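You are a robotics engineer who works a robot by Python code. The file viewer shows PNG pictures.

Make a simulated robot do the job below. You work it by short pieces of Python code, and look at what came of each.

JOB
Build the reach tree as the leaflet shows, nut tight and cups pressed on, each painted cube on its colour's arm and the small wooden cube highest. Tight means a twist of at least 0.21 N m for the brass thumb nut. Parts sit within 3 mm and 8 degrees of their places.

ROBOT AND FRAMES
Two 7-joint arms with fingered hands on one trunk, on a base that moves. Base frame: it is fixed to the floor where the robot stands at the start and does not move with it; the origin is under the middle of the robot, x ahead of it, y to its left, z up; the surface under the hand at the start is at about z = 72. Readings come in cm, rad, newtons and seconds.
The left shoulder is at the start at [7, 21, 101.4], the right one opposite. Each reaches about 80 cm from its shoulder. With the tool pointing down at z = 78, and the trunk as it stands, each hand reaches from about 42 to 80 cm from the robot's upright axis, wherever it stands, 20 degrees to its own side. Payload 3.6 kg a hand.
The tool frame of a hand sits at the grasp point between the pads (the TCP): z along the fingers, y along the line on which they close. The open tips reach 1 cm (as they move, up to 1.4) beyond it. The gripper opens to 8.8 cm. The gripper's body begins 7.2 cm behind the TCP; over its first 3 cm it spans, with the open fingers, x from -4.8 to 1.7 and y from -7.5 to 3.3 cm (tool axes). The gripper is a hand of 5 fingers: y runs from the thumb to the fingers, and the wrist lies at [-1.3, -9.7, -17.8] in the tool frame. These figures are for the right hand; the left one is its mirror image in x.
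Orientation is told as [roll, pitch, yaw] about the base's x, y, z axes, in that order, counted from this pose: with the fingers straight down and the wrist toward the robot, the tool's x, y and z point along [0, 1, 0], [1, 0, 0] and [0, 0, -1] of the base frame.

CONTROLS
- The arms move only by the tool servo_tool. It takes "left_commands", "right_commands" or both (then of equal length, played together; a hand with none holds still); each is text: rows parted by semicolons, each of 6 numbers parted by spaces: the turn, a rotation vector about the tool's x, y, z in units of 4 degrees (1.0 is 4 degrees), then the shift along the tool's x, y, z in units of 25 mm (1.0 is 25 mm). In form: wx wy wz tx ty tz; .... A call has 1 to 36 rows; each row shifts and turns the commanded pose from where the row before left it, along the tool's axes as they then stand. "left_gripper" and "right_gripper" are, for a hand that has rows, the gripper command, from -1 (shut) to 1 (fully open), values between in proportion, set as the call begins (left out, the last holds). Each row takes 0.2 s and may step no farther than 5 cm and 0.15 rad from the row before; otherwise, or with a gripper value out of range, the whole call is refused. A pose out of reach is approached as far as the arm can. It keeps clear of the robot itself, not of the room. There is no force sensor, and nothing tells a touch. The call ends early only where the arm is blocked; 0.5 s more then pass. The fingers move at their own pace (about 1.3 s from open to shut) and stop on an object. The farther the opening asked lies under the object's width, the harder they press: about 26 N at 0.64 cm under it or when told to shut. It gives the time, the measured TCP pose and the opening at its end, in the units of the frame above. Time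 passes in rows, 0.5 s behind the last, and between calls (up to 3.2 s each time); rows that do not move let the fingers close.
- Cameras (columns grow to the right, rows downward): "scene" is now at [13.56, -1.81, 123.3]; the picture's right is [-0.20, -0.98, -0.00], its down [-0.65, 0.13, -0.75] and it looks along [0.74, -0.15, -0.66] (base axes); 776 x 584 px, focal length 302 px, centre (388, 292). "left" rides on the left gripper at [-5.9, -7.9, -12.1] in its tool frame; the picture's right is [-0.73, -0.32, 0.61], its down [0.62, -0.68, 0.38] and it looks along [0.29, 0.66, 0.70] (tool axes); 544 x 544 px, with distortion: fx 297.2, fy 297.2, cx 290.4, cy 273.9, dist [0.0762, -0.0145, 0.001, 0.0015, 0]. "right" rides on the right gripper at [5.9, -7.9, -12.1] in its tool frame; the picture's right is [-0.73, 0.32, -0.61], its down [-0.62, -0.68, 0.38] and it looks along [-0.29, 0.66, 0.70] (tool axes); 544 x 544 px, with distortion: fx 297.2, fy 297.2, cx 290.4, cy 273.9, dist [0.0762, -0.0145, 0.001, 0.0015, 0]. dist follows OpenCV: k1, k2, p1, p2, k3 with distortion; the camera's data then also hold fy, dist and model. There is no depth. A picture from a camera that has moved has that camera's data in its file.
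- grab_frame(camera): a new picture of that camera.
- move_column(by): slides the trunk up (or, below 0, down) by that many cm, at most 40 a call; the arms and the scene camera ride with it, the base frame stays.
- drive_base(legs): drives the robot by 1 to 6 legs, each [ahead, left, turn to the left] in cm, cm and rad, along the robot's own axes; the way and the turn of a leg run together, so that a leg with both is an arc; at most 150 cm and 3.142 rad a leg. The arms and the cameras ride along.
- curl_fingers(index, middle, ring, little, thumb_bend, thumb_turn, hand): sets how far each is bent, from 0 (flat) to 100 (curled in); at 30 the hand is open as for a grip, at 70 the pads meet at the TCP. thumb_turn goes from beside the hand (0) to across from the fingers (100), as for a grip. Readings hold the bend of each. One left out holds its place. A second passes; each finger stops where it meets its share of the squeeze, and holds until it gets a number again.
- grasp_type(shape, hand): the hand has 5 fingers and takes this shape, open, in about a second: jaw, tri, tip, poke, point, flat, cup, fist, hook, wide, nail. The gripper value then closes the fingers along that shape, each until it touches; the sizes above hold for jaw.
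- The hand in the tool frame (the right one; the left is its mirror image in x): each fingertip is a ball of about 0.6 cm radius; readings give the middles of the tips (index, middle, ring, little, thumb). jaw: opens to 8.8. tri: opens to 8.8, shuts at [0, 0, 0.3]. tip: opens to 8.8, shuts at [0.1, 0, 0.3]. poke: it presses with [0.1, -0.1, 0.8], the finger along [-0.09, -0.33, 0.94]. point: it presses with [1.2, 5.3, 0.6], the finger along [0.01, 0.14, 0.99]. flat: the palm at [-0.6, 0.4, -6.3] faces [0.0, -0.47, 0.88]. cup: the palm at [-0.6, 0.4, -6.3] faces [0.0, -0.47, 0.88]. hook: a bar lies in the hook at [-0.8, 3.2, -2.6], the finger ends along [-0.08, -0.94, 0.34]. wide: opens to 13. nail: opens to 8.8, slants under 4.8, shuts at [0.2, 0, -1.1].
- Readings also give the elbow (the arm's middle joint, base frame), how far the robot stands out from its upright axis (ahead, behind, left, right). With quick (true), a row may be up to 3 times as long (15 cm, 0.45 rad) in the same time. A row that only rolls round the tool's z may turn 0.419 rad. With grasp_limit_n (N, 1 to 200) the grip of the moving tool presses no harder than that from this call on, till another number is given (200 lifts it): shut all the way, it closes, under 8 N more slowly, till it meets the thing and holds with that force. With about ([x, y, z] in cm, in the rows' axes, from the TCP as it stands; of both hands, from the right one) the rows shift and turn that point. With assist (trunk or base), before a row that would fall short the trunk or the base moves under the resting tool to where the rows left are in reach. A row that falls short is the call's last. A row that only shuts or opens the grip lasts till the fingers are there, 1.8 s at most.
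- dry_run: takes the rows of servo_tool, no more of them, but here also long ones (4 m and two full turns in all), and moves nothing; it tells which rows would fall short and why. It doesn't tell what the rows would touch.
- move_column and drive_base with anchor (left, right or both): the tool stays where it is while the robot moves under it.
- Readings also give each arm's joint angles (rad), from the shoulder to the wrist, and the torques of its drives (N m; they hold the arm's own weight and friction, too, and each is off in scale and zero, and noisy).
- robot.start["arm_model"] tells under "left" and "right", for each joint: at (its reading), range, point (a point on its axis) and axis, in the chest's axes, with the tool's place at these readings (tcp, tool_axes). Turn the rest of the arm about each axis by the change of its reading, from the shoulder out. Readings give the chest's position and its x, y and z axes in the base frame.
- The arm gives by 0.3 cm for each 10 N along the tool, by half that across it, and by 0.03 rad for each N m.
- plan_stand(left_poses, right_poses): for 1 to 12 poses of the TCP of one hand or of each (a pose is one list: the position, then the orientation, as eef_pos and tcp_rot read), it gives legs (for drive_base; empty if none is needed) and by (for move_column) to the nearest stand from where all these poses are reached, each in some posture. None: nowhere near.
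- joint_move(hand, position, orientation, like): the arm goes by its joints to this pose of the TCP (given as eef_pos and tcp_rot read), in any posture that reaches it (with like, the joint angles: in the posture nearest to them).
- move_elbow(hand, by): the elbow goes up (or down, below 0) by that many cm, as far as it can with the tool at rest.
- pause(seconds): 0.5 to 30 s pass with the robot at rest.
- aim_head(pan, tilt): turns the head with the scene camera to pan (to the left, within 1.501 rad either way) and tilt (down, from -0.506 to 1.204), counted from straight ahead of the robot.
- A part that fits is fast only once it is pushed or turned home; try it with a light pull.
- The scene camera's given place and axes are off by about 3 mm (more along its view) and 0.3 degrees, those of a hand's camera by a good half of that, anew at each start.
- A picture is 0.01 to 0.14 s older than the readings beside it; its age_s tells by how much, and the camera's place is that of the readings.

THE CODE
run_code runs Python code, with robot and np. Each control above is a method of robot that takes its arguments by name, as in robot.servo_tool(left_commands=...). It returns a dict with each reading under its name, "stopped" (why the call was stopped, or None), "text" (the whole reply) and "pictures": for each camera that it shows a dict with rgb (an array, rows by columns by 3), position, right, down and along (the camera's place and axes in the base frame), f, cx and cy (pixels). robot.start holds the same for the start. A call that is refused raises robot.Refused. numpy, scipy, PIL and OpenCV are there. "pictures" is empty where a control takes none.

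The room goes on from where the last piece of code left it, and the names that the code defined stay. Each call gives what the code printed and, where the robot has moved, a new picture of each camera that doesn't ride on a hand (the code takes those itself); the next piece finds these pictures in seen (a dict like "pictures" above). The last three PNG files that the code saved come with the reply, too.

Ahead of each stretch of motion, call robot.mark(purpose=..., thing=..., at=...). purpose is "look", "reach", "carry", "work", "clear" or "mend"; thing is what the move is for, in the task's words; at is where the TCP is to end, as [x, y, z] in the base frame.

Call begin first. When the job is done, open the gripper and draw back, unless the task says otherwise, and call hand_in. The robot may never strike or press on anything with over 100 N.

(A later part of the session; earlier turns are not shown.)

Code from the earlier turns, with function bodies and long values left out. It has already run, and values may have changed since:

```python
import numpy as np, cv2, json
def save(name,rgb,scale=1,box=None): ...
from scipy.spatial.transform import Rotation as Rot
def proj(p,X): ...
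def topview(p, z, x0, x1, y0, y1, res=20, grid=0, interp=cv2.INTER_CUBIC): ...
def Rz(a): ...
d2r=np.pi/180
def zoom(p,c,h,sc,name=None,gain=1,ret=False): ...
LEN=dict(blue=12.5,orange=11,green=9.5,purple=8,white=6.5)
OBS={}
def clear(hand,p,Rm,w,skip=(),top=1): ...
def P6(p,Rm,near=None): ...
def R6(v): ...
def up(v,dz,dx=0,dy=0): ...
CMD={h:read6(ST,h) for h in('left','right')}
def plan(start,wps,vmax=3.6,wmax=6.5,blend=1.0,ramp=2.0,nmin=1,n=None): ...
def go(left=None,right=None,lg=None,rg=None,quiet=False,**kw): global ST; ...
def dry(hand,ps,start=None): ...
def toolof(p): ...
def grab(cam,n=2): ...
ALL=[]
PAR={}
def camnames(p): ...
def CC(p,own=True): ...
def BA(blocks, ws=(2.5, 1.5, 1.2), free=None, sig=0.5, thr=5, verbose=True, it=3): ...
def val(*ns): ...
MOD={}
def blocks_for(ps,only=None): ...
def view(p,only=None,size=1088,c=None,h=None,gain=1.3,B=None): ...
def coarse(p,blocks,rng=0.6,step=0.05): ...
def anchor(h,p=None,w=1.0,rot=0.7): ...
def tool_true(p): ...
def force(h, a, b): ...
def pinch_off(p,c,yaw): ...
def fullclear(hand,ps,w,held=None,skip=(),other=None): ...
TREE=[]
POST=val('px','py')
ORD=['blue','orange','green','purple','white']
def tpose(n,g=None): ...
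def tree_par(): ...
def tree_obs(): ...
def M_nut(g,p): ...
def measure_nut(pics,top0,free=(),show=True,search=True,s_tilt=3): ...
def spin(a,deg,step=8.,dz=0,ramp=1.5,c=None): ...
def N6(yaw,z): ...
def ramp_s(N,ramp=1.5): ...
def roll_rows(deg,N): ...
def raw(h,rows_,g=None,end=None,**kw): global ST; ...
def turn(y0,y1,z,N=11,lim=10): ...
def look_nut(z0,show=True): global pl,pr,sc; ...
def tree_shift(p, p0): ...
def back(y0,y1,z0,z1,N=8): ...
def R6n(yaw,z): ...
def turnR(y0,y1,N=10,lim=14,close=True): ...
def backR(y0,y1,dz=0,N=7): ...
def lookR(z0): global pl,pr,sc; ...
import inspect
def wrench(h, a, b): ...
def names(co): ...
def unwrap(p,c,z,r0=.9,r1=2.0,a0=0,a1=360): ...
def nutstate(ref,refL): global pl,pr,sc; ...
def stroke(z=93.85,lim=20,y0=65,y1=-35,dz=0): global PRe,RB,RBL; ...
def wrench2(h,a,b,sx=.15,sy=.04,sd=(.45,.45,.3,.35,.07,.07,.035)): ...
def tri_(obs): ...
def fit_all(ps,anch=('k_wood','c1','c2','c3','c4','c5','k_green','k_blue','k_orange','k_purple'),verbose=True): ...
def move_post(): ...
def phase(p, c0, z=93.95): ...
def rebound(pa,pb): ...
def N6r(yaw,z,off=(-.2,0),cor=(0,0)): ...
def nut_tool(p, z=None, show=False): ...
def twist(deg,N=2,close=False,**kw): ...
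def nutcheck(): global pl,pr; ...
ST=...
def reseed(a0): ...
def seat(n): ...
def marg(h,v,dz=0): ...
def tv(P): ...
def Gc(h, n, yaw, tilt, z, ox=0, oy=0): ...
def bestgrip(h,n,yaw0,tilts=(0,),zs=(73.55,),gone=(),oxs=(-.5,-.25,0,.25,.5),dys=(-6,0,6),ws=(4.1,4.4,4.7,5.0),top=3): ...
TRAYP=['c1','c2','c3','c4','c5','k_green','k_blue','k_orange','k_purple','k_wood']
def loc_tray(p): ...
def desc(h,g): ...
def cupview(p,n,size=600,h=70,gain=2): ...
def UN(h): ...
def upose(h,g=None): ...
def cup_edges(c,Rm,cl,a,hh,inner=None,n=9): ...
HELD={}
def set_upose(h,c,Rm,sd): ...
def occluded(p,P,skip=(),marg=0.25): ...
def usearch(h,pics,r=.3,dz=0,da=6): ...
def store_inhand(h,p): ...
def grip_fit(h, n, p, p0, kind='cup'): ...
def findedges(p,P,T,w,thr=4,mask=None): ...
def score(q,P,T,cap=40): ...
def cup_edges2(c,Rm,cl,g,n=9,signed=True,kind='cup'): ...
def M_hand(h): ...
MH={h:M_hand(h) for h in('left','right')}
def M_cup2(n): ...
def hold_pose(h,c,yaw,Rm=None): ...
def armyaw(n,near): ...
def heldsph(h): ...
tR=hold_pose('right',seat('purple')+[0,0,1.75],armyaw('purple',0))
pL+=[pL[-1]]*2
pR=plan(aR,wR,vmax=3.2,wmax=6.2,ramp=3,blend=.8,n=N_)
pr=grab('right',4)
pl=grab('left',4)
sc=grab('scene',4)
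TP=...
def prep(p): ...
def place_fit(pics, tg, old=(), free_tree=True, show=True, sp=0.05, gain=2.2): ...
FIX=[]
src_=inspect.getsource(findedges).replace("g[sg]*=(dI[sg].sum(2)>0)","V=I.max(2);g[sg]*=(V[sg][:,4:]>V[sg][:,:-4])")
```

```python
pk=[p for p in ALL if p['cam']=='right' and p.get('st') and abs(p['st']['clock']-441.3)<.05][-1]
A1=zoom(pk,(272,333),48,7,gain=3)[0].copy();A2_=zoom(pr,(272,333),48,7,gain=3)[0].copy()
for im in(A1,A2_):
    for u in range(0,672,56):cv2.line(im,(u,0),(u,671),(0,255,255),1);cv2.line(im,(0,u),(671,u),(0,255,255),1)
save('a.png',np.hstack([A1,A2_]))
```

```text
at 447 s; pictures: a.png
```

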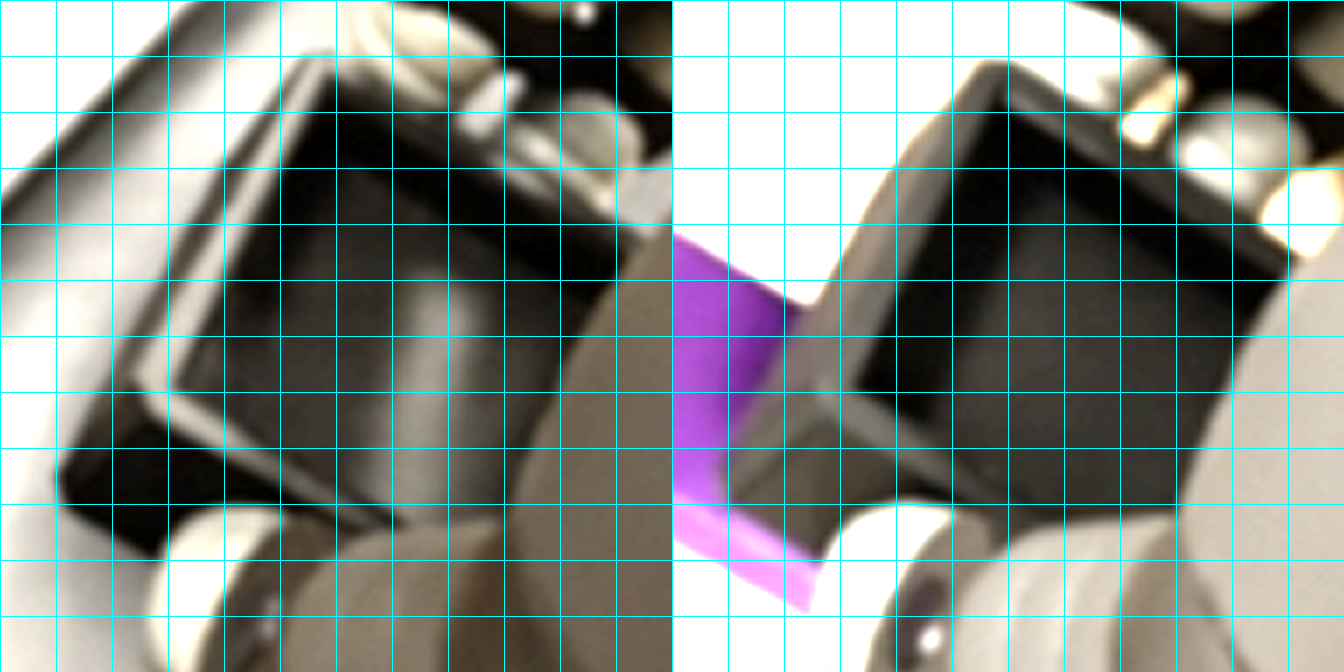

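```python
PAR['whiteP'][0]=.3;PAR['whiteA'][0]=323.5;PAR['whiteZ'][0]=90.64;PAR['whiteX'][0]=0
place_fit(dict(left=pl,right=pr,scene=sc),dict(left='blue',right='purple'),TP,show=False);print(val(*['white'+k for k in 'XYZAPQ']).round(2))
def aim(h,n,dz,rot=.8,base=None,dxy=(0,0)):
    c,Rm=upose(h);tgt=(seat(n) if base is None else base)+[*dxy,dz];yaw=armyaw(n,val(UN(h)[5])[0])
    dR=Rot.from_rotvec(rot*Rot.from_matrix(Rz(yaw*d2r)@Rm.T).as_rotvec()).as_matrix();v=CMD[h]
    return P6(tgt+dR@(v[:3]-c),dR@R6(v),v[5])
tL=aim('left','blue',.85);tR=aim('right','purple',.85,.7);print((tL-CMD['left']).round(2),(tR-CMD['right']).round(2))
go(left=plan(CMD['left'],[tL],n=3),right=plan(CMD['right'],[tR],n=3),quiet=True);REF=ST
pr=grab('right',4);pl=grab('left',4);sc=grab('scene',4)
place_fit(dict(left=pl,right=pr,scene=sc),dict(left='blue',right='purple'),free_tree=False)
```

```text
BA n 1882 sd 0.28
left blue off (radial,tang,up) [-0.09 -0.14  1.82] world [ 0.14 -0.1   1.82] yaw 1.7 tilt [-0.1  1.2] inhand [ 0.38 -0.1   1.46] chg [ 0. -0. -0.] se [0.03 0.02 0.04 0.55 0.58 0.59] 
    tool-cmd [ 0.08 -0.12  0.11  0.05  0.18 -0.2 ]
right purple off (radial,tang,up) [-0.05  0.1   1.55] world [0.11 0.04 1.55] yaw -0.2 tilt [3.7 1.8] inhand [-0.35 -0.3   1.42] chg [-0.01  0.01  0.02] se [0.03 0.01 0.04 0.38 0.58 0.4 ] 
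    tool-cmd [ 0.16 -0.07 -0.11 -0.52  0.04  0.08]
[ -0.04  -0.02  90.64 323.28   0.15  -0.12]
[-0.17  0.1  -0.97  0.08 -0.96 -1.34] [-0.14  0.03 -0.7  -2.48 -1.46  0.23]
TEXT ["left joints allow a turn about the tool's z of: [0.175, -1.222]", "right joints allow a turn about the tool's z of: [1.222, -1.745]"]
BA n 1011 sd 0.303
left blue off (radial,tang,up) [-0.01 -0.15  0.86] world [ 0.15 -0.02  0.86] yaw 0.1 tilt [0.3 0.5] inhand [ 0.37 -0.1   1.44] chg [-0.01  0.   -0.02] se [0.04 0.02 0.04 0.48 0.59 0.52] 
    tool-cmd [ 0.23 -0.14  0.09  0.32  0.12  0.11]
right purple off (radial,tang,up) [ 0.04 -0.03  0.81] world [-0.03 -0.04  0.81] yaw 0.4 tilt [1.9 0.6] inhand [-0.36 -0.3   1.42] chg [-0.01 -0.01 -0.  ] se [0.03 0.01 0.04 0.41 0.52 0.42] 
    tool-cmd [ 0.14 -0.12 -0.15 -0.13  0.24 -0.15]
at 448 s; pictures: scene, a.png
```

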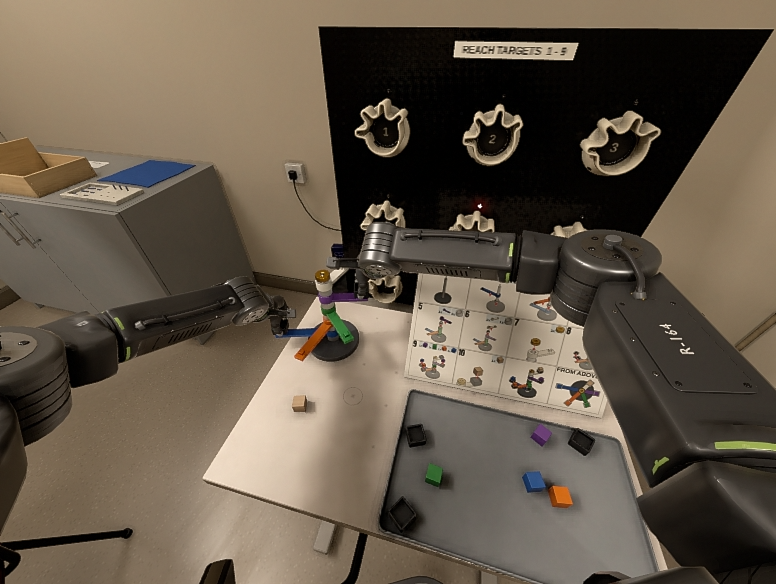

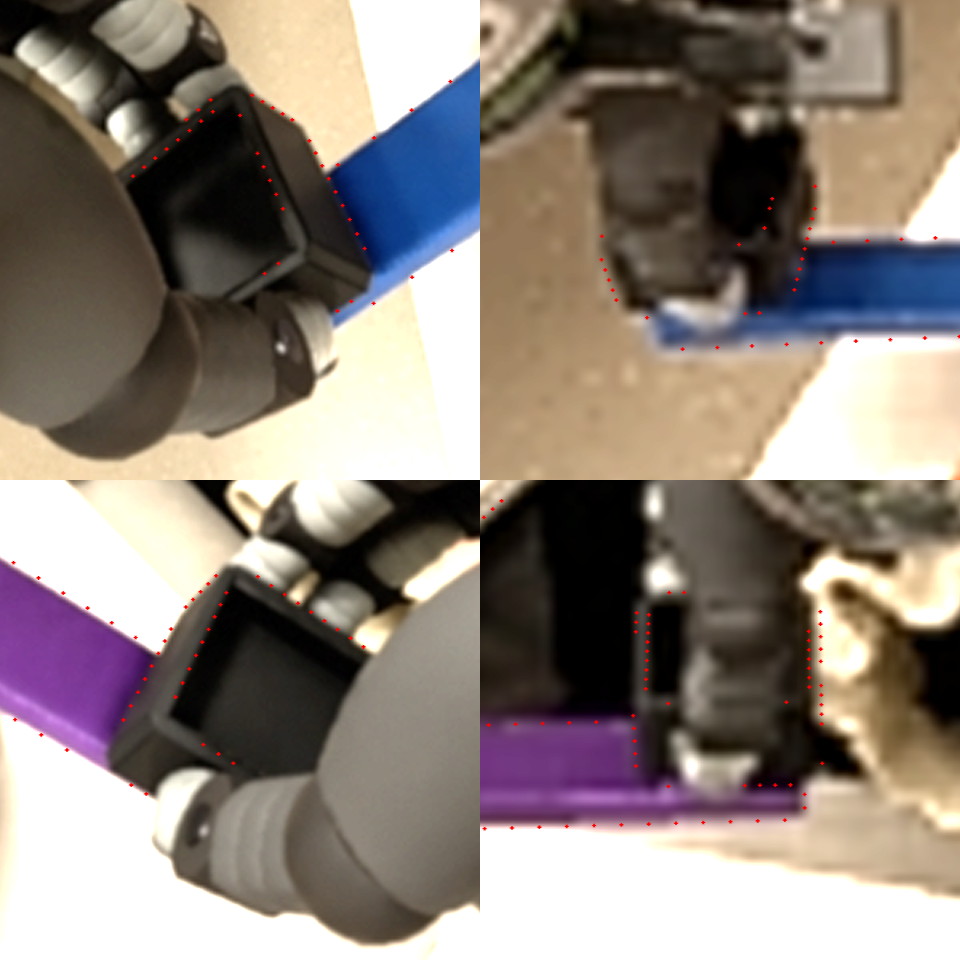

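```python
robot.mark(purpose='work',thing='cups (press on the studs)',at=up(CMD['right'],-1.0)[:3].tolist())
a,b=CMD['left'].copy(),CMD['right'].copy()
go(left=[up(a,-.03,-.14,.02),up(a,-.25,-.14,.02),up(a,-.58,-.14,.02)],right=[up(b,-.03,.02,.02),up(b,-.22,.02,.02),up(b,-.53,.02,.02)],grasp_limit_n=17,quiet=True)
print(force('left',REF,ST),force('right',REF,ST),ST['left_opening'],ST['right_opening'])
pr=grab('right',4);pl=grab('left',4);sc=grab('scene',4)
place_fit(dict(left=pl,right=pr,scene=sc),dict(left='blue',right='purple'),free_tree=False,sp=.12)
```

```text
TEXT ["left joints allow a turn about the tool's z of: [0.175, -1.222]", "right joints allow a turn about the tool's z of: [1.222, -0.698]"]
[ 0.2  0.6 -0. ] [-1.1 -0.2  0.6] 2.13 2.34
BA n 989 sd 0.31
left blue off (radial,tang,up) [-0.01  0.    0.23] world [-0.   -0.01  0.23] yaw 0.9 tilt [0.4 1.1] inhand [ 0.36 -0.1   1.39] chg [-0.01  0.   -0.05] se [0.05 0.02 0.07 0.46 0.72 0.52] 
    tool-cmd [ 0.21 -0.14 -0.    0.25  0.08  0.35]
right purple off (radial,tang,up) [-0.01  0.07  0.07] world [0.07 0.   0.07] yaw 2.6 tilt [ 0.  -0.2] inhand [-0.44 -0.22  1.63] chg [-0.08  0.08  0.21] se [0.07 0.02 0.08 0.48 1.72 0.54] 
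    tool-cmd [ 0.14 -0.05 -0.13 -0.12  0.24 -0.18]
at 449 s; pictures: scene, a.png
```

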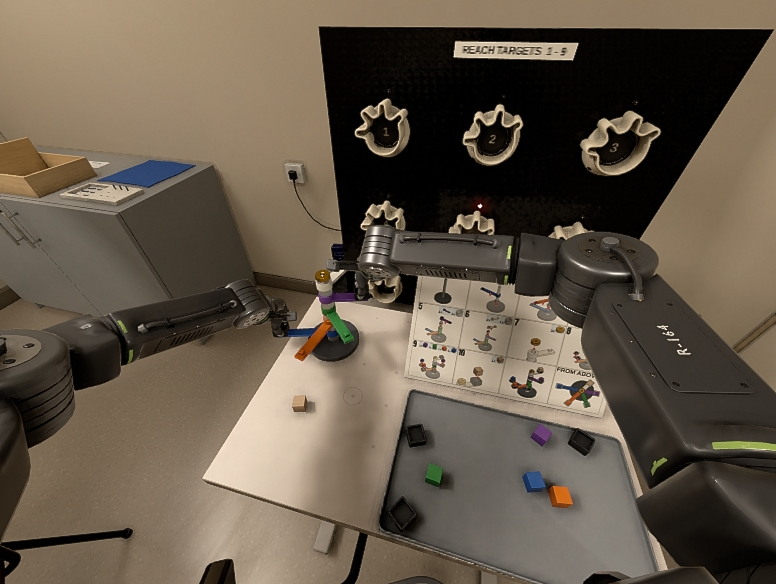

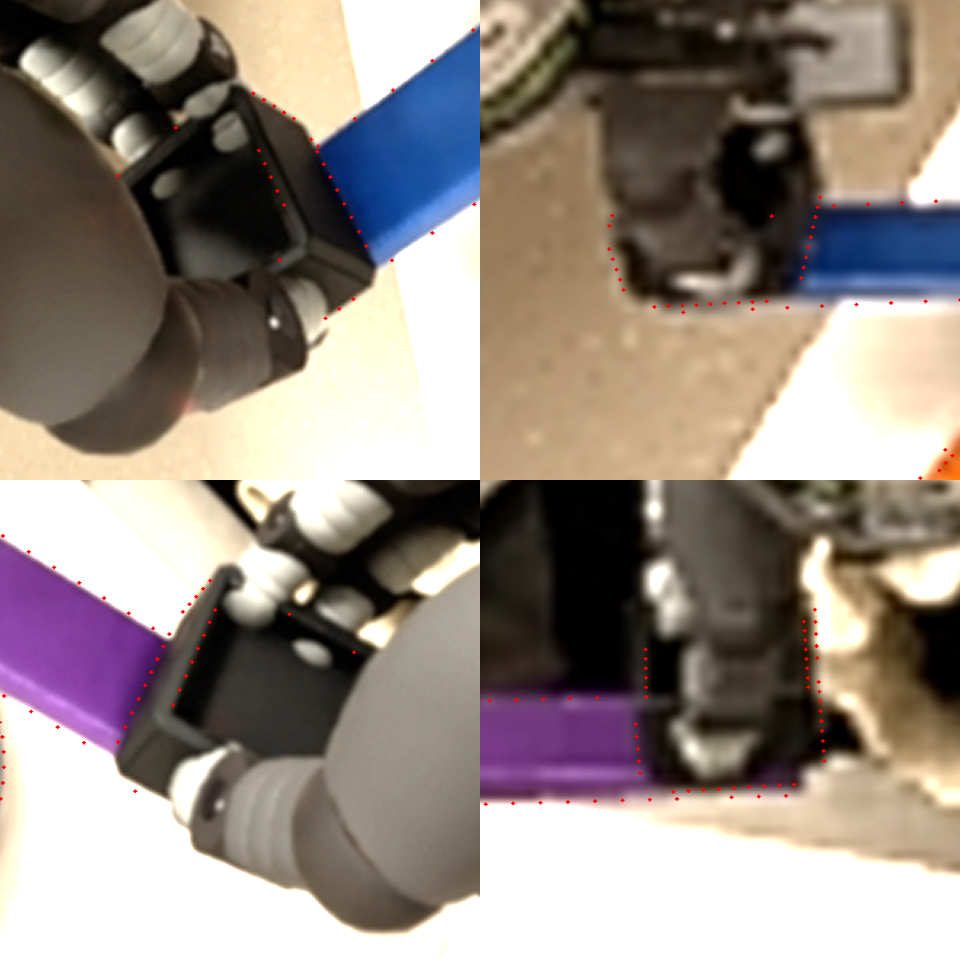

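```python
a,b=CMD['left'].copy(),CMD['right'].copy()
go(left=[up(a,-.3),up(a,-.6)],right=[up(b,-.3),up(b,-.62)],grasp_limit_n=11,quiet=True)
print(force('left',REF,ST),force('right',REF,ST),ST['left_opening'],ST['right_opening'],ST['left_fingertips'],ST['right_fingertips'])
HELD['right']['c']=np.array([-.36,-.3,1.42])
pr=grab('right',4);pl=grab('left',4);sc=grab('scene',4)
place_fit(dict(left=pl,right=pr,scene=sc),dict(left='blue',right='purple'),free_tree=False,sp=.12)
```

```text
TEXT ["left joints allow a turn about the tool's z of: [0.175, -1.222]", "right joints allow a turn about the tool's z of: [1.222, -0.698]"]
[ 1.8 -0.2  8.2] [ 0.9 -1.   8.6] 1.96 2.08 [[-0.72, 1.5, 0.4], [0.82, 1.62, 0.27], [2.12, -0.32, -5.51], [3.05, -0.47, -6.06], [-0.09, -1.82, 0.16]] [[0.73, 1.64, 0.3], [-0.71, 1.61, 0.31], [-2.14, -0.37, -5.62], [-3.12, -0.43, -5.92], [-0.04, -1.86, 0.26]]
BA n 979 sd 0.288
left blue off (radial,tang,up) [-0.01 -0.01  0.1 ] world [ 0.01 -0.01  0.1 ] yaw 0.9 tilt [-0.4  0.5] inhand [ 0.34 -0.2   1.43] chg [-0.02 -0.1   0.04] se [0.05 0.02 0.06 0.46 0.7  0.52] 
    tool-cmd [ 0.32 -0.13  0.51  0.27 -0.32  0.24]
right purple off (radial,tang,up) [ 0.01  0.05 -0.12] world [ 0.05 -0.01 -0.12] yaw 1.8 tilt [1.5 1.1] inhand [-0.4  -0.29  1.58] chg [-0.04  0.01  0.16] se [0.04 0.02 0.07 0.42 0.87 0.44] 
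    tool-cmd [ 0.17 -0.1   0.25 -0.04 -0.23  0.05]
at 450 s; pictures: scene, a.png
```

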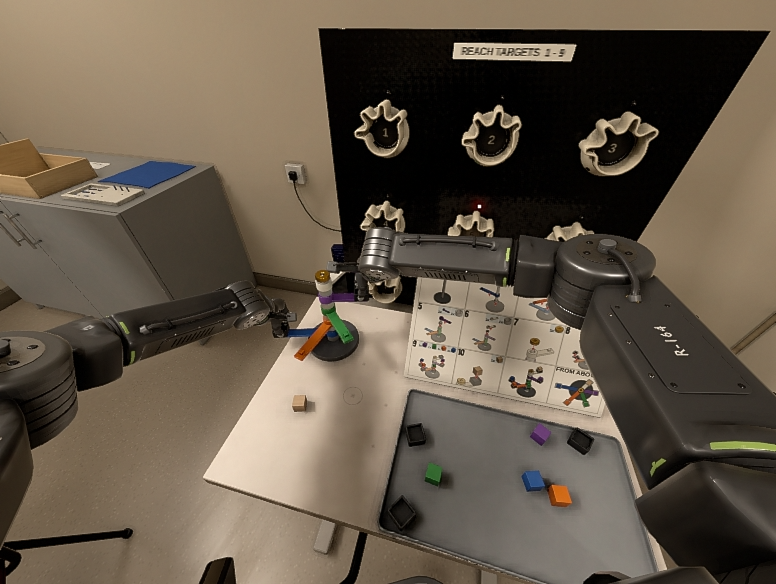

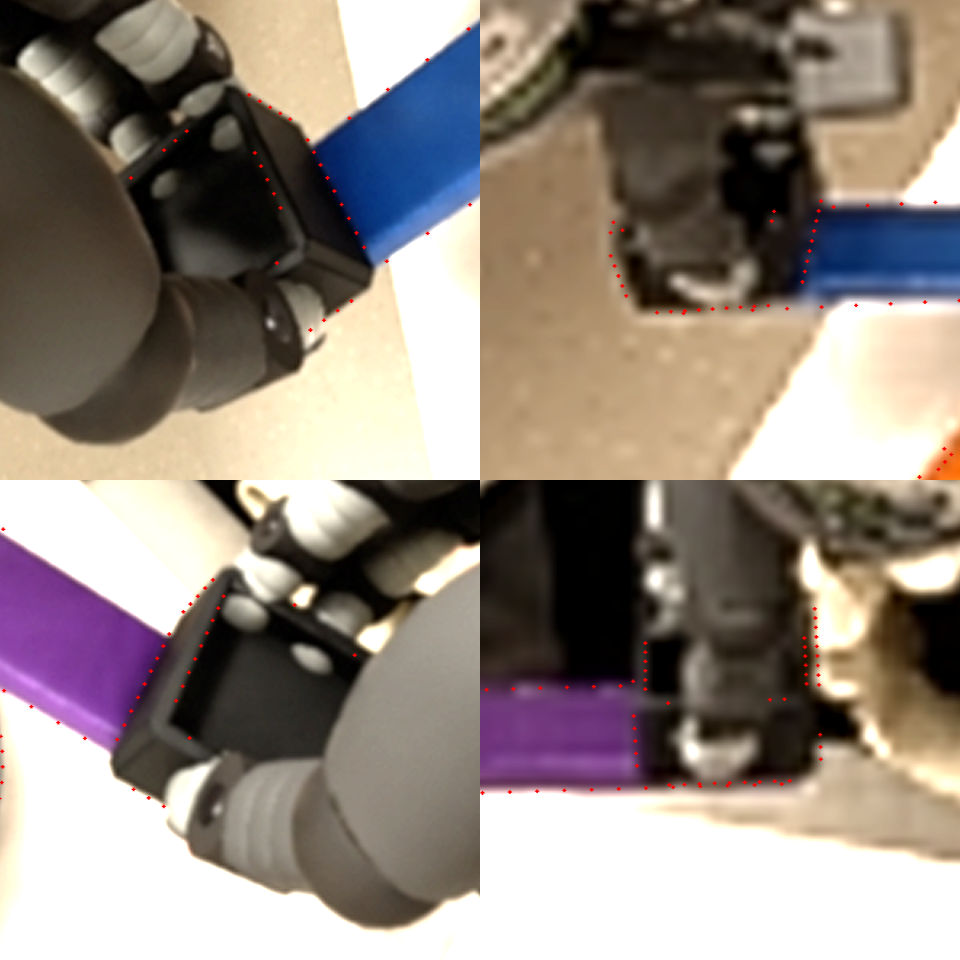

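```python
P8=dict(left=pl,right=pr,scene=sc)
a,b=CMD['left'].copy(),CMD['right'].copy()
go(left=[up(a,-.28)],right=[up(b,-.3)],quiet=True)
print(force('left',REF,ST),force('right',REF,ST),ST['left_opening'],ST['right_opening'])
pr=grab('right',4);pl=grab('left',4);sc=grab('scene',4)
place_fit(dict(left=pl,right=pr,scene=sc),dict(left='blue',right='purple'),free_tree=False,sp=.12,show=False)
def pair(p0,p1,c,h,s,gain=2.2):
    out=[]
    for p in(p0,p1):
        im=zoom(p,c,h,s,gain=gain)[0].copy()
        for u in range(0,im.shape[0],60):cv2.line(im,(u,0),(u,999),(0,255,255),1);cv2.line(im,(0,u),(999,u),(0,255,255),1)
        out.append(im)
    return np.hstack(out)
save('a.png',np.vstack([pair(P8['left'],pl,(335,335),35,7),pair(P8['right'],pr,(245,340),35,7)]))
```

```text
TEXT ["left joints allow a turn about the tool's z of: [0.175, -1.222]", "right joints allow a turn about the tool's z of: [1.222, -0.698]"]
[-0.1  0.2 13.5] [ 0.3 -1.9 12.6] 2.12 2.08
BA n 917 sd 0.32
left blue off (radial,tang,up) [-0.    0.01  0.1 ] world [-0.01 -0.    0.1 ] yaw 1.0 tilt [-0.3  0.2] inhand [ 0.41 -0.23  1.44] chg [ 0.07 -0.03  0.01] se [0.05 0.02 0.06 0.49 0.71 0.53] 
    tool-cmd [ 0.32 -0.19  0.8   0.26 -0.39 -0.01]
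right purple off (radial,tang,up) [ 0.03 -0.02 -0.29] world [-0.03 -0.03 -0.29] yaw 1.3 tilt [1.5 1.9] inhand [-0.43 -0.26  1.76] chg [-0.03  0.03  0.18] se [0.04 0.02 0.06 0.56 0.85 0.44] 
    tool-cmd [ 0.05 -0.12  0.56  0.02 -0.27 -0.22]
at 451 s; pictures: scene, a.png
```

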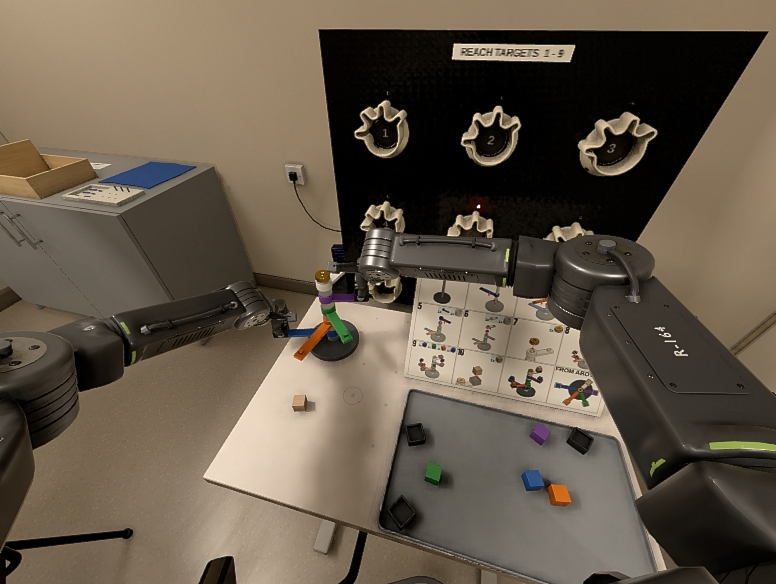

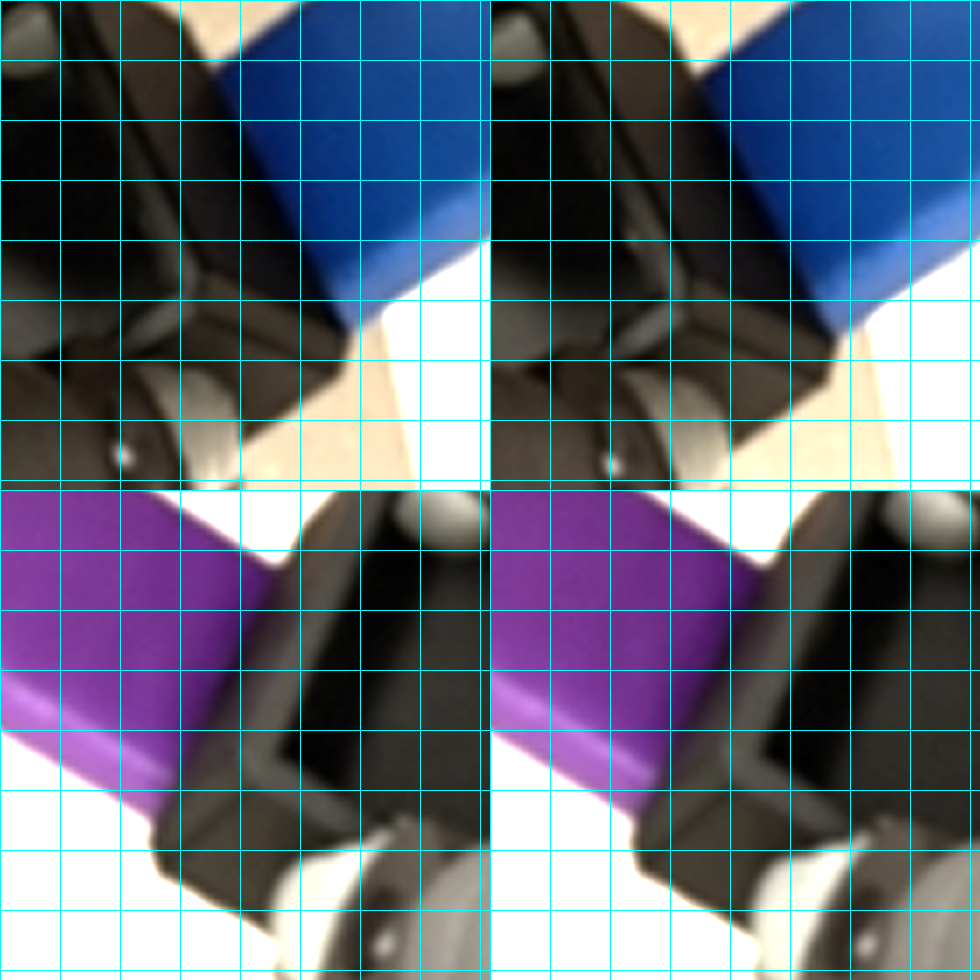

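```python
P13=dict(left=pl,right=pr,scene=sc)
a,b=CMD['left'].copy(),CMD['right'].copy()
go(left=[up(a,.6),up(a,1.05)],right=[up(b,.55),up(b,1.0)],quiet=True)
print(force('left',REF,ST),force('right',REF,ST),ST['left_opening'],ST['right_opening'])
pr=grab('right',4);pl=grab('left',4);sc=grab('scene',4)
HELD['right']['c']=np.array([-.36,-.3,1.42])
place_fit(dict(left=pl,right=pr,scene=sc),dict(left='blue',right='purple'),free_tree=False,sp=.06,show=False)
save('a.png',np.vstack([pair(P13['left'],pl,(335,335),35,7),pair(P13['right'],pr,(245,340),35,7)]))
```

```text
TEXT ["left joints allow a turn about the tool's z of: [0.175, -1.222]", "right joints allow a turn about the tool's z of: [1.222, -1.745]"]
[ 1.3 -1.7 -4.6] [-0.4  0.5 -5.1] 1.98 1.98
BA n 908 sd 0.332
left blue off (radial,tang,up) [0.11 0.28 0.36] world [-0.27  0.13  0.36] yaw 1.1 tilt [ 0.1 -0.3] inhand [ 0.38 -0.22  1.43] chg [-0.03  0.01 -0.01] se [0.04 0.02 0.04 0.46 0.68 0.51] 
    tool-cmd [ 0.06 -0.02 -0.    0.27 -0.01  0.09]
right purple off (radial,tang,up) [-0.02  0.04  0.12] world [0.04 0.01 0.12] yaw 0.7 tilt [1. 2.] inhand [-0.33 -0.29  1.45] chg [0.03 0.01 0.03] se [0.05 0.02 0.05 0.48 1.63 0.58] 
    tool-cmd [ 0.17 -0.11 -0.35 -0.19  0.19 -0.22]
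at 452 s; pictures: scene, a.png
```

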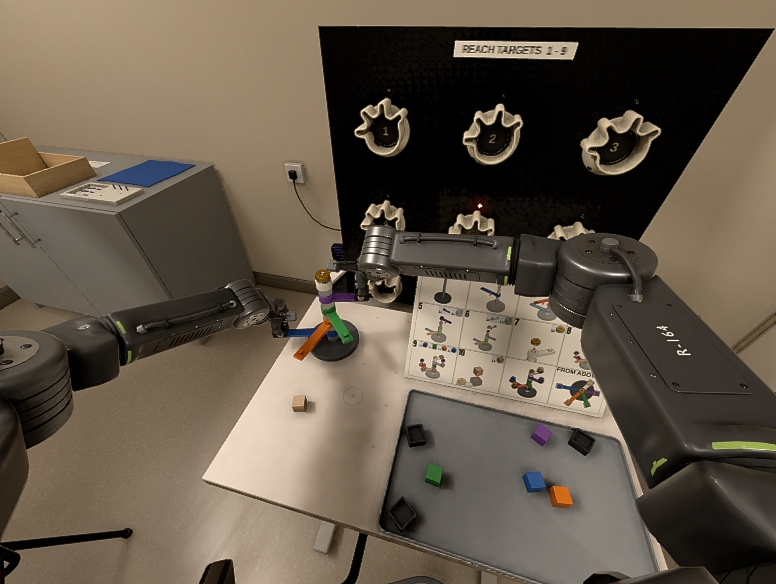

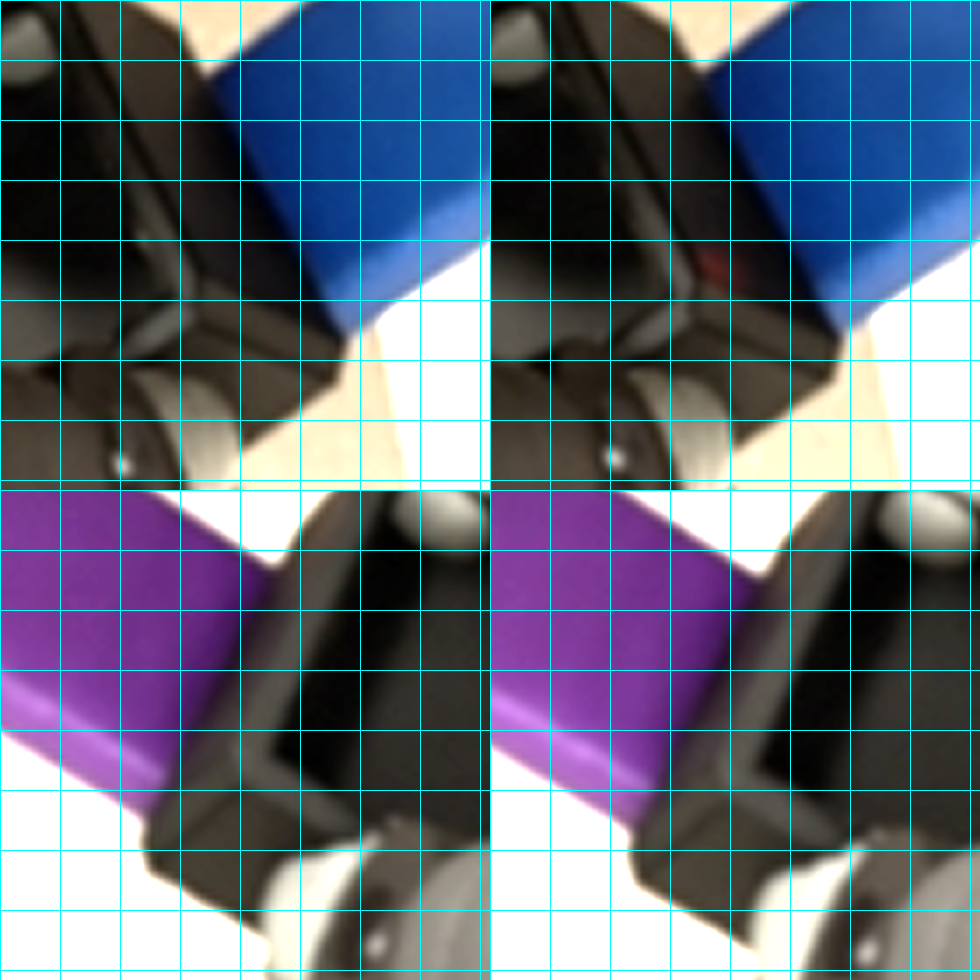

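```python
DONE={}
def M_fixcup(n):
    def m(g,p):
        c,Rm=tpose(n,g);c=c+Rm@[LEN[n],0,.7];a=PAR[n+'A'][1]*d2r;c0=np.r_[POST[:2]+LEN[n]*np.array([np.cos(a),np.sin(a)]),PAR[n+'Z'][1]+.7]
        return cup_edges2(c,Rm,Rz(a).T@(p['position']-c0),g,n=5)
    return m
def cup_done(n):
    c,Rm=tpose(n);OBS['cup_'+n]=('b',seat(n)+[0,0,.9],Rm,np.array([1.7,1.7,.9]));DONE[n]='cup'
    MOD['F'+n]=(M_fixcup(n),('cup_'+n,n+'_bar',n+'_stud'));FIX.append('F'+n)
def prep(p):
    p['zlo']=99;p['hide_top']=True;p['obs']=dict(OBS);p['nostud']={n:True for n in DONE}
cup_done('blue');cup_done('purple')
print(bestgrip('left','c3',-57.2,(0,),zs=(73.55,73.62),oxs=(.3,.45,.6),dys=(-6,-3,0),ws=(4.1,4.3,4.5)),bestgrip('right','c5',36.9,(0,),oxs=(.2,.35,.5),dys=(0,3,6),ws=(4.5,4.8)),sep='\n')
gL=Gc('left','c3',-62,0,73.58,.45,.12);gR=Gc('right','c5',40,0,73.55,.35,0)
print(clear('left',gL[:3],R6(gL),4.3,top=4),clear('right',gR[:3],R6(gR),4.7,top=4))
aL=up(CMD['left'],-.27);aR=up(CMD['right'],-.27);preL=up(gL,3.0);preR=up(gR,3.0)
wL=[up(aL,3.2),np.r_[88,22,85,0,0,-14],np.r_[72,14,85,0,0,-36],np.r_[58,0,80,0,0,-57],up(preL,.8),preL]
wR=[up(aR,3.2),np.r_[85,-3,94,10,0,3],np.r_[70,-14,88,6,0,20],np.r_[60,-31,81,1,0,36],up(preR,1.0,-.5,1),preR]
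pR=plan(aR,wR,vmax=3.4,wmax=6.5,ramp=2.5,blend=.8);pL=plan(aL,wL,n=len(pR),ramp=2.5,blend=.8)
print(len(pR),fullclear('left',pL,4.6,other=pR),fullclear('right',pR,4.7,other=pL),sep='\n')
print(dry('left',[aL]+pL+[gL]),dry('right',[aR]+pR+[gR]))
```

```text
[(0.23, 0.31, 'c3', {'yaw': -60, 'tilt': 0, 'z': 73.62, 'w': 4.1, 'ox': 0.6, 'oy': 0}), (0.22, 0.29, 'rim1', {'yaw': -63, 'tilt': 0, 'z': 73.62, 'w': 4.5, 'ox': 0.45, 'oy': 0.15}), (0.2, 0.28, 'c3', {'yaw': -63, 'tilt': 0, 'z': 73.55, 'w': 4.1, 'ox': 0.45, 'oy': 0})]
[(0.47, 0.55, 'c5', {'yaw': 43, 'tilt': 0, 'z': 73.55, 'w': 4.8, 'ox': 0.5, 'oy': 0}), (0.47, 0.55, 'rim0', {'yaw': 43, 'tilt': 0, 'z': 73.55, 'w': 4.8, 'ox': 0.5, 'oy': 0.15}), (0.41, 0.47, 'c5', {'yaw': 40, 'tilt': 0, 'z': 73.55, 'w': 4.5, 'ox': 0.5, 'oy': 0})]
[(0.27, 'c3', 'thumb'), (0.28, 'rim1', 'thumb'), (0.36, 'rim2', 'thumb'), (0.56, 'table', 'nail')] [(0.38, 'rim0', 'index'), (0.53, 'table', 'nail'), (0.58, 'c5', 'index'), (1.66, 'k_purple', 'index')]
21
[(0.31, 'cup_blue', 'index', 0), (1.64, 'blue_bar', 'nail', 0), (1.82, 'blue_stud', 'index', 0), (1.87, 'c3', 'nail', 20), (2.78, 'rim1', 'nail', 20)]
[(0.6, 'cup_purple', 'index', 0), (1.84, 'c5', 'nail', 20), (1.96, 'purple_bar', 'thumb', 0), (2.14, 'purple_stud', 'index', 0), (2.29, 'k_purple', 'nail', 18)]
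every row is in reach every row is in reach
at 452 s; pictures: scene
```

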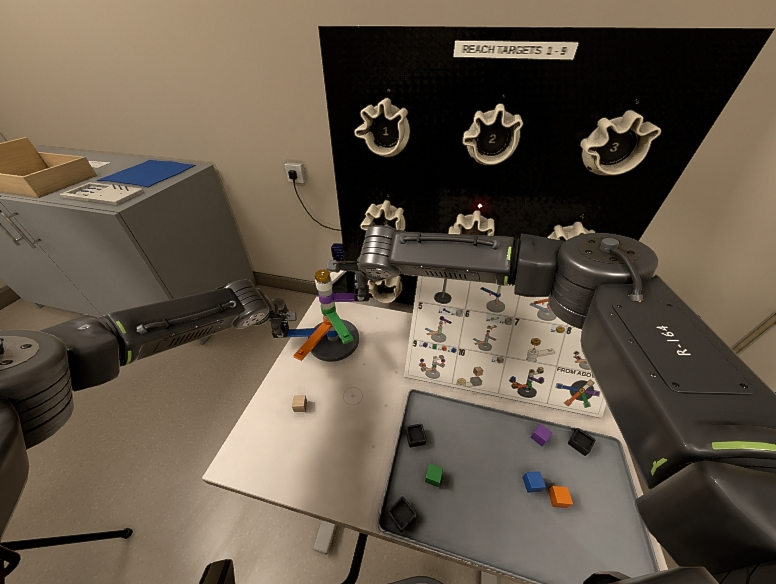

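```python
robot.mark(purpose='clear',thing='cups',at=up(CMD['right'],3)[:3].tolist())
go(left=[aL,aL],right=[aR,aR],lg=4.9,rg=4.9,quiet=True);print(ST['left_opening'],ST['right_opening'],ST['left_bend'],ST['right_bend'])
PO=dict(left=grab('left',3),right=grab('right',3),scene=grab('scene',3))
save('b.png',np.hstack([zoom(PO['left'],(320,325),75,4,gain=1.8)[0],zoom(PO['right'],(255,335),75,4,gain=1.8)[0]]))
if min(ST['left_opening'],ST['right_opening'])>4.3:
    robot.mark(purpose='reach',thing='cups',at=gR[:3].tolist())
    go(left=pL,right=pR);print(ST['right_fingertips'],ST['left_fingertips'])
    pr=grab('right',3);pl=grab('left',3);sc=grab('scene',3)
    save('a.png',np.hstack([pr['rgb'],pl['rgb']]))
```

```text
TEXT ["left joints allow a turn about the tool's z of: [0.175, -1.222]", "right joints allow a turn about the tool's z of: [1.222, -0.698]"]
3.66 3.51 [51.0, 52.0, 100.0, 100.0, 55.0, 100.0] [52.0, 52.0, 100.0, 100.0, 52.0, 100.0]
at 453 s; pictures: scene, b.png
```

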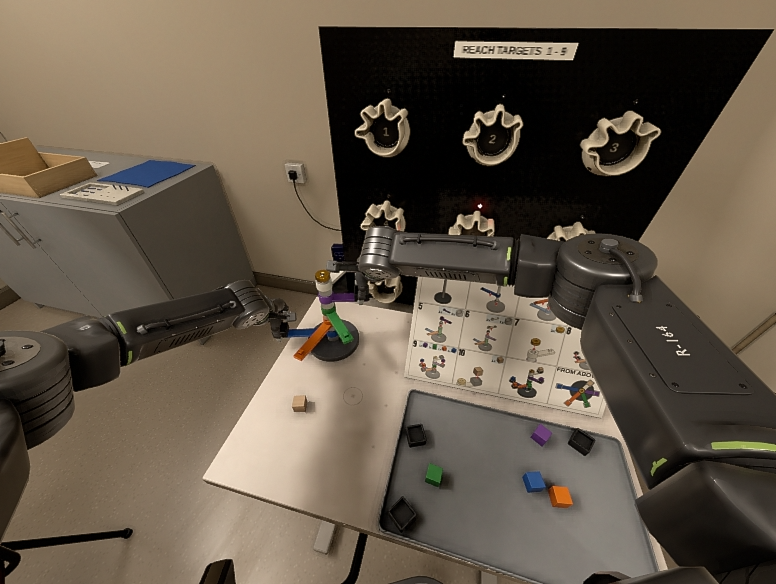

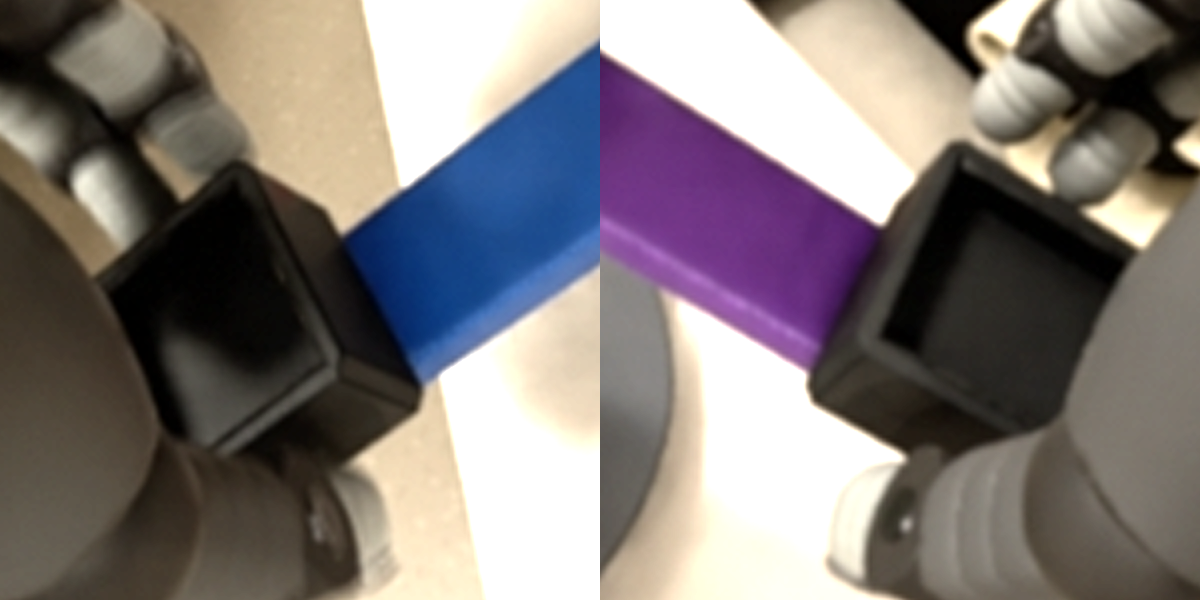

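```python
robot.mark(purpose='reach',thing='cups',at=gR[:3].tolist())
go(left=pL,right=pR);print(ST['right_fingertips'],ST['left_fingertips'])
pr=grab('right',3);pl=grab('left',3);sc=grab('scene',3)
def loc_tray2(ps,tgt):
    an=[n for n in TRAYP if n in OBS]
    for p in ps:coarse(p,blocks_for([p],an),.5)
    ow=sum((camnames(p)[1] for p in ps),[]);BA(blocks_for(ps,an),ws=(2,1.5,1.2),free=lambda k:k in ow,thr=3)
    ims=[]
    for p in ps:
        h=p['cam']
        if h in tgt:
            n=tgt[h];print(h,'true-cmd',(P6(*tool_true(p),near=CMD[h][5])-CMD[h]).round(2),'part in pinch frame',pinch_off(p,[*val(n+'x',n+'y'),73.5],CMD[h][5]),'own',val(*camnames(p)[1]).round(2))
            ims.append(view(p,size=600,c=proj(CC(p),np.r_[val(n+'x',n+'y'),73.4]),h=70,gain=2.3))
    save('a.png',np.hstack(ims))
loc_tray2([pl,pr,sc],dict(left='c3',right='c5'))
```

```text
TEXT ["left joints allow a turn about the tool's z of: [1.047, -0.349]", "right joints allow a turn about the tool's z of: [0.175, -1.571]"]
left at [ 54.95  -3.49  76.98   0.11   0.52 -61.94] err [0.27 0.09 0.1  0.11 0.52 0.06] open 4.94 
   q [1.286, 0.339, -1.995, 2.297, 0.435, -1.044, 1.133] elbow [61.21, 32.77, 101.77]
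right at [ 60.47 -39.81  77.03  -0.06   0.17  39.88] err [-0.13 -0.04  0.18 -0.06  0.17 -0.12] open 5.16 
   q [1.4, 1.93, -2.03, 2.021, 1.963, -0.487, -0.972] elbow [29.6, -49.14, 111.43]
stopped None t 458.2 chest [28.02, 1.24, 111.24]
[[0.67, 2.99, 0.35], [-0.69, 3.07, 0.32], [-2.14, -0.61, -4.67], [-3.13, -0.71, -5.22], [-0.06, -3.24, 0.36]] [[-0.7, 2.98, 0.49], [0.83, 2.95, 0.44], [2.06, -0.57, -4.7], [3.08, -0.67, -5.16], [-0.06, -3.06, 0.31]]
BA n 635 sd 0.329
left true-cmd [ 0.21  0.    0.2  -0.15  0.39 -0.05] part in pinch frame [-0.21 -0.63 -3.28] own [-0.03 -0.01  0.08 -0.09 -0.17 -0.16]
right true-cmd [-0.16  0.04  0.23 -0.17  0.22 -0.22] part in pinch frame [ 0.09 -0.48 -3.28] own [-0.08 -0.1  -0.02  0.2   0.01 -0.12]
at 458 s; pictures: scene, a.png
```

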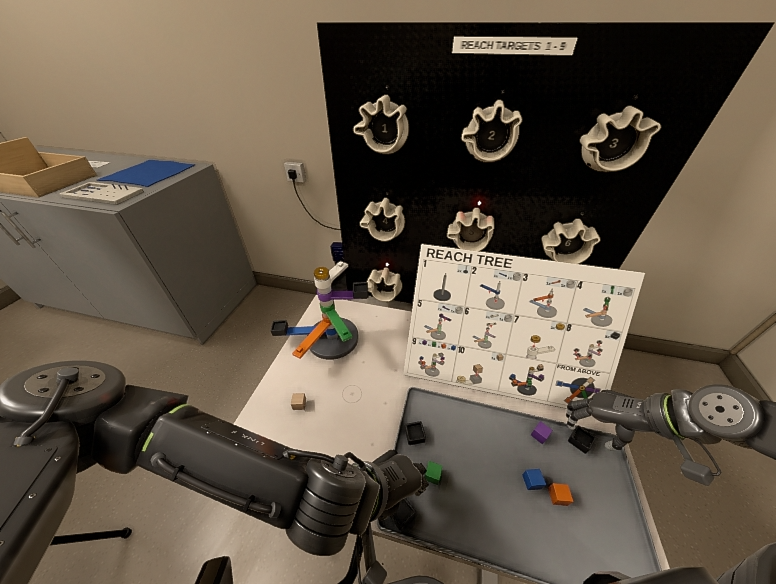

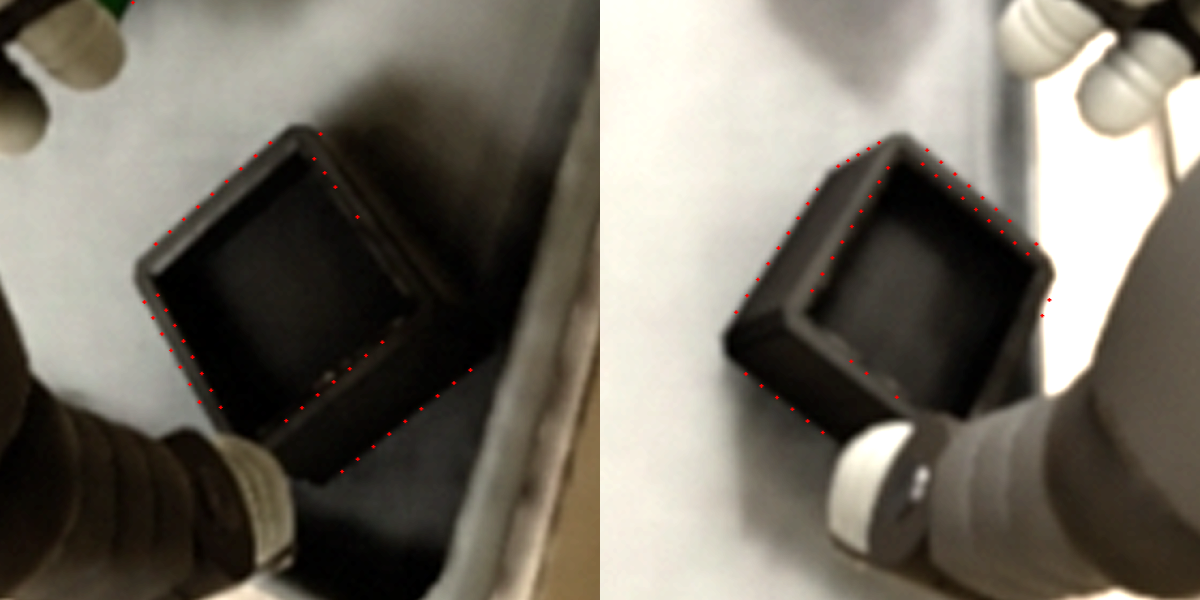

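```python
def landing(p,g,w,n,z=73.0):
    h=p['cam'];q=CC(p);x,y=val(n+'x',n+'y');im=topview(q,z,x-5,x+5,y-5,y+5,res=55);im=(im*2.4).clip(0,255).astype(np.uint8).copy()
    tv=lambda P_:tuple(np.round([(y+5-P_[1])*55,(x+5-P_[0])*55]).astype(int))
    for k in('rim0','rim1','rim2','rim3',n):
        o=OBS[k];cs=[tv(o[1]+o[2]@(np.array(o[3])*[a,b,0])) for a,b in((1,1),(1,-1),(-1,-1),(-1,1))];cv2.polylines(im,[np.array(cs,np.int32)],True,(255,255,0),1)
    for u in([.75,w/2+.6,.3],[-.75,w/2+.6,.3],[0,-w/2-.68,.3]):cv2.circle(im,tv(g[:3]+R6(g)@u),int(.42*55),(255,0,0),1)
    return im
save('a.png',np.hstack([landing(pl,gL,4.3,'c3'),landing(pr,gR,4.8,'c5')]))
```

```text
Traceback (most recent call last):
  File "code262", line 8, in <module>
    save('a.png',np.hstack([landing(pl,gL,4.3,'c3'),landing(pr,gR,4.8,'c5')]))
                 ~~~~~~~~~^^^^^^^^^^^^^^^^^^^^^^^^^^^^^^^^^^^^^^^^^^^^^^^^^^^
ValueError: all the input array dimensions except for the concatenation axis must match exactly, but along dimension 0, the array at index 0 has size 550 and the array at index 1 has size 549
at 458 s; pictures: none, as the robot has not moved
```

```python
save('a.png',np.hstack([landing(pl,gL,4.3,'c3')[:548,:548],landing(pr,gR,4.8,'c5')[:548,:548]]))
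```

```text
at 458 s; pictures: a.png
```

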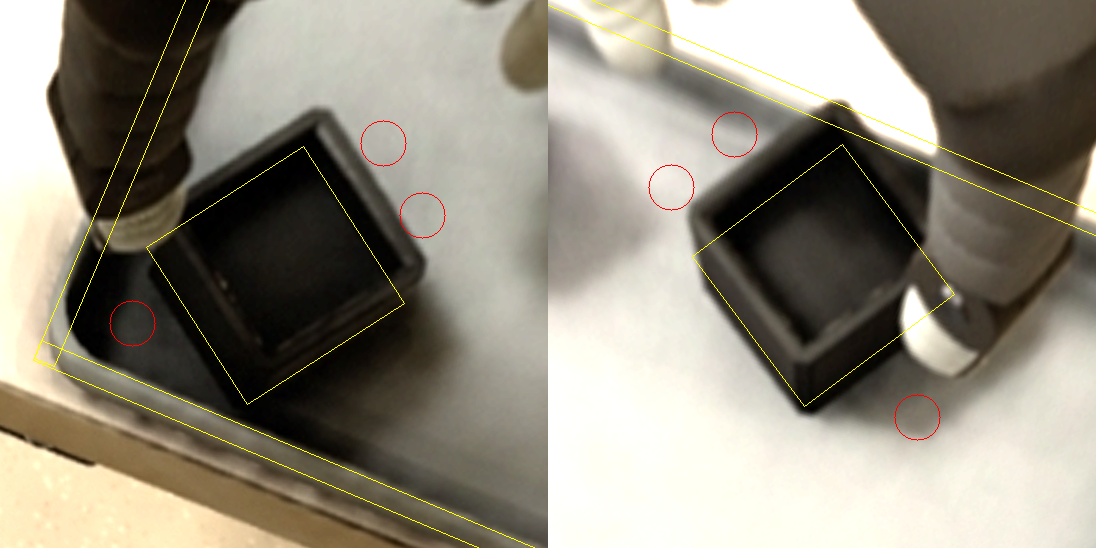

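```python
anchor('left',pl);anchor('right',pr);gL=up(gL,0,.07,0);gR=up(gR,0,-.05,.03)
ref=ST
go(left=desc('left',gL),right=desc('right',gR),lg=4.35,quiet=True)
print(force('left',ref,ST),force('right',ref,ST),ST['left_opening'],ST['right_opening'],ST['left_fingertips'],ST['right_fingertips'])
p0R=grab('right',3);p0L=grab('left',3);loc_tray2([p0L,p0R],dict(left='c3',right='c5'))
```

```text
anchor left [ 0.22  0.03  0.17 -0.07  0.43 -0.02]
anchor right [-0.15  0.02  0.22 -0.13  0.2  -0.19]
TEXT ["left joints allow a turn about the tool's z of: [1.047, -0.349]", "right joints allow a turn about the tool's z of: [0.175, -2.618]"]
[0.2 0.7 1.2] [-1.4 -0.6  3.7] 4.32 5.15 [[-0.74, 2.69, 0.36], [0.83, 2.74, 0.25], [2.06, -0.57, -4.7], [3.08, -0.67, -5.16], [0.01, -2.88, 0.3]] [[0.67, 2.99, 0.35], [-0.69, 3.07, 0.32], [-2.14, -0.61, -4.67], [-3.13, -0.71, -5.22], [-0.06, -3.24, 0.36]]
BA n 255 sd 0.334
left true-cmd [-0.09 -0.12 -0.03 -0.1  -0.19  0.12] part in pinch frame [-0.21 -0.37 -0.05] own [ 0.12 -0.05  0.03  0.05 -0.04  0.05]
right true-cmd [ 0.11 -0.04  0.02  0.01 -0.14 -0.09] part in pinch frame [-0.04 -0.31 -0.07] own [-0.05 -0.13 -0.16 -0.1   0.02 -0.12]
at 460 s; pictures: scene, a.png
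```

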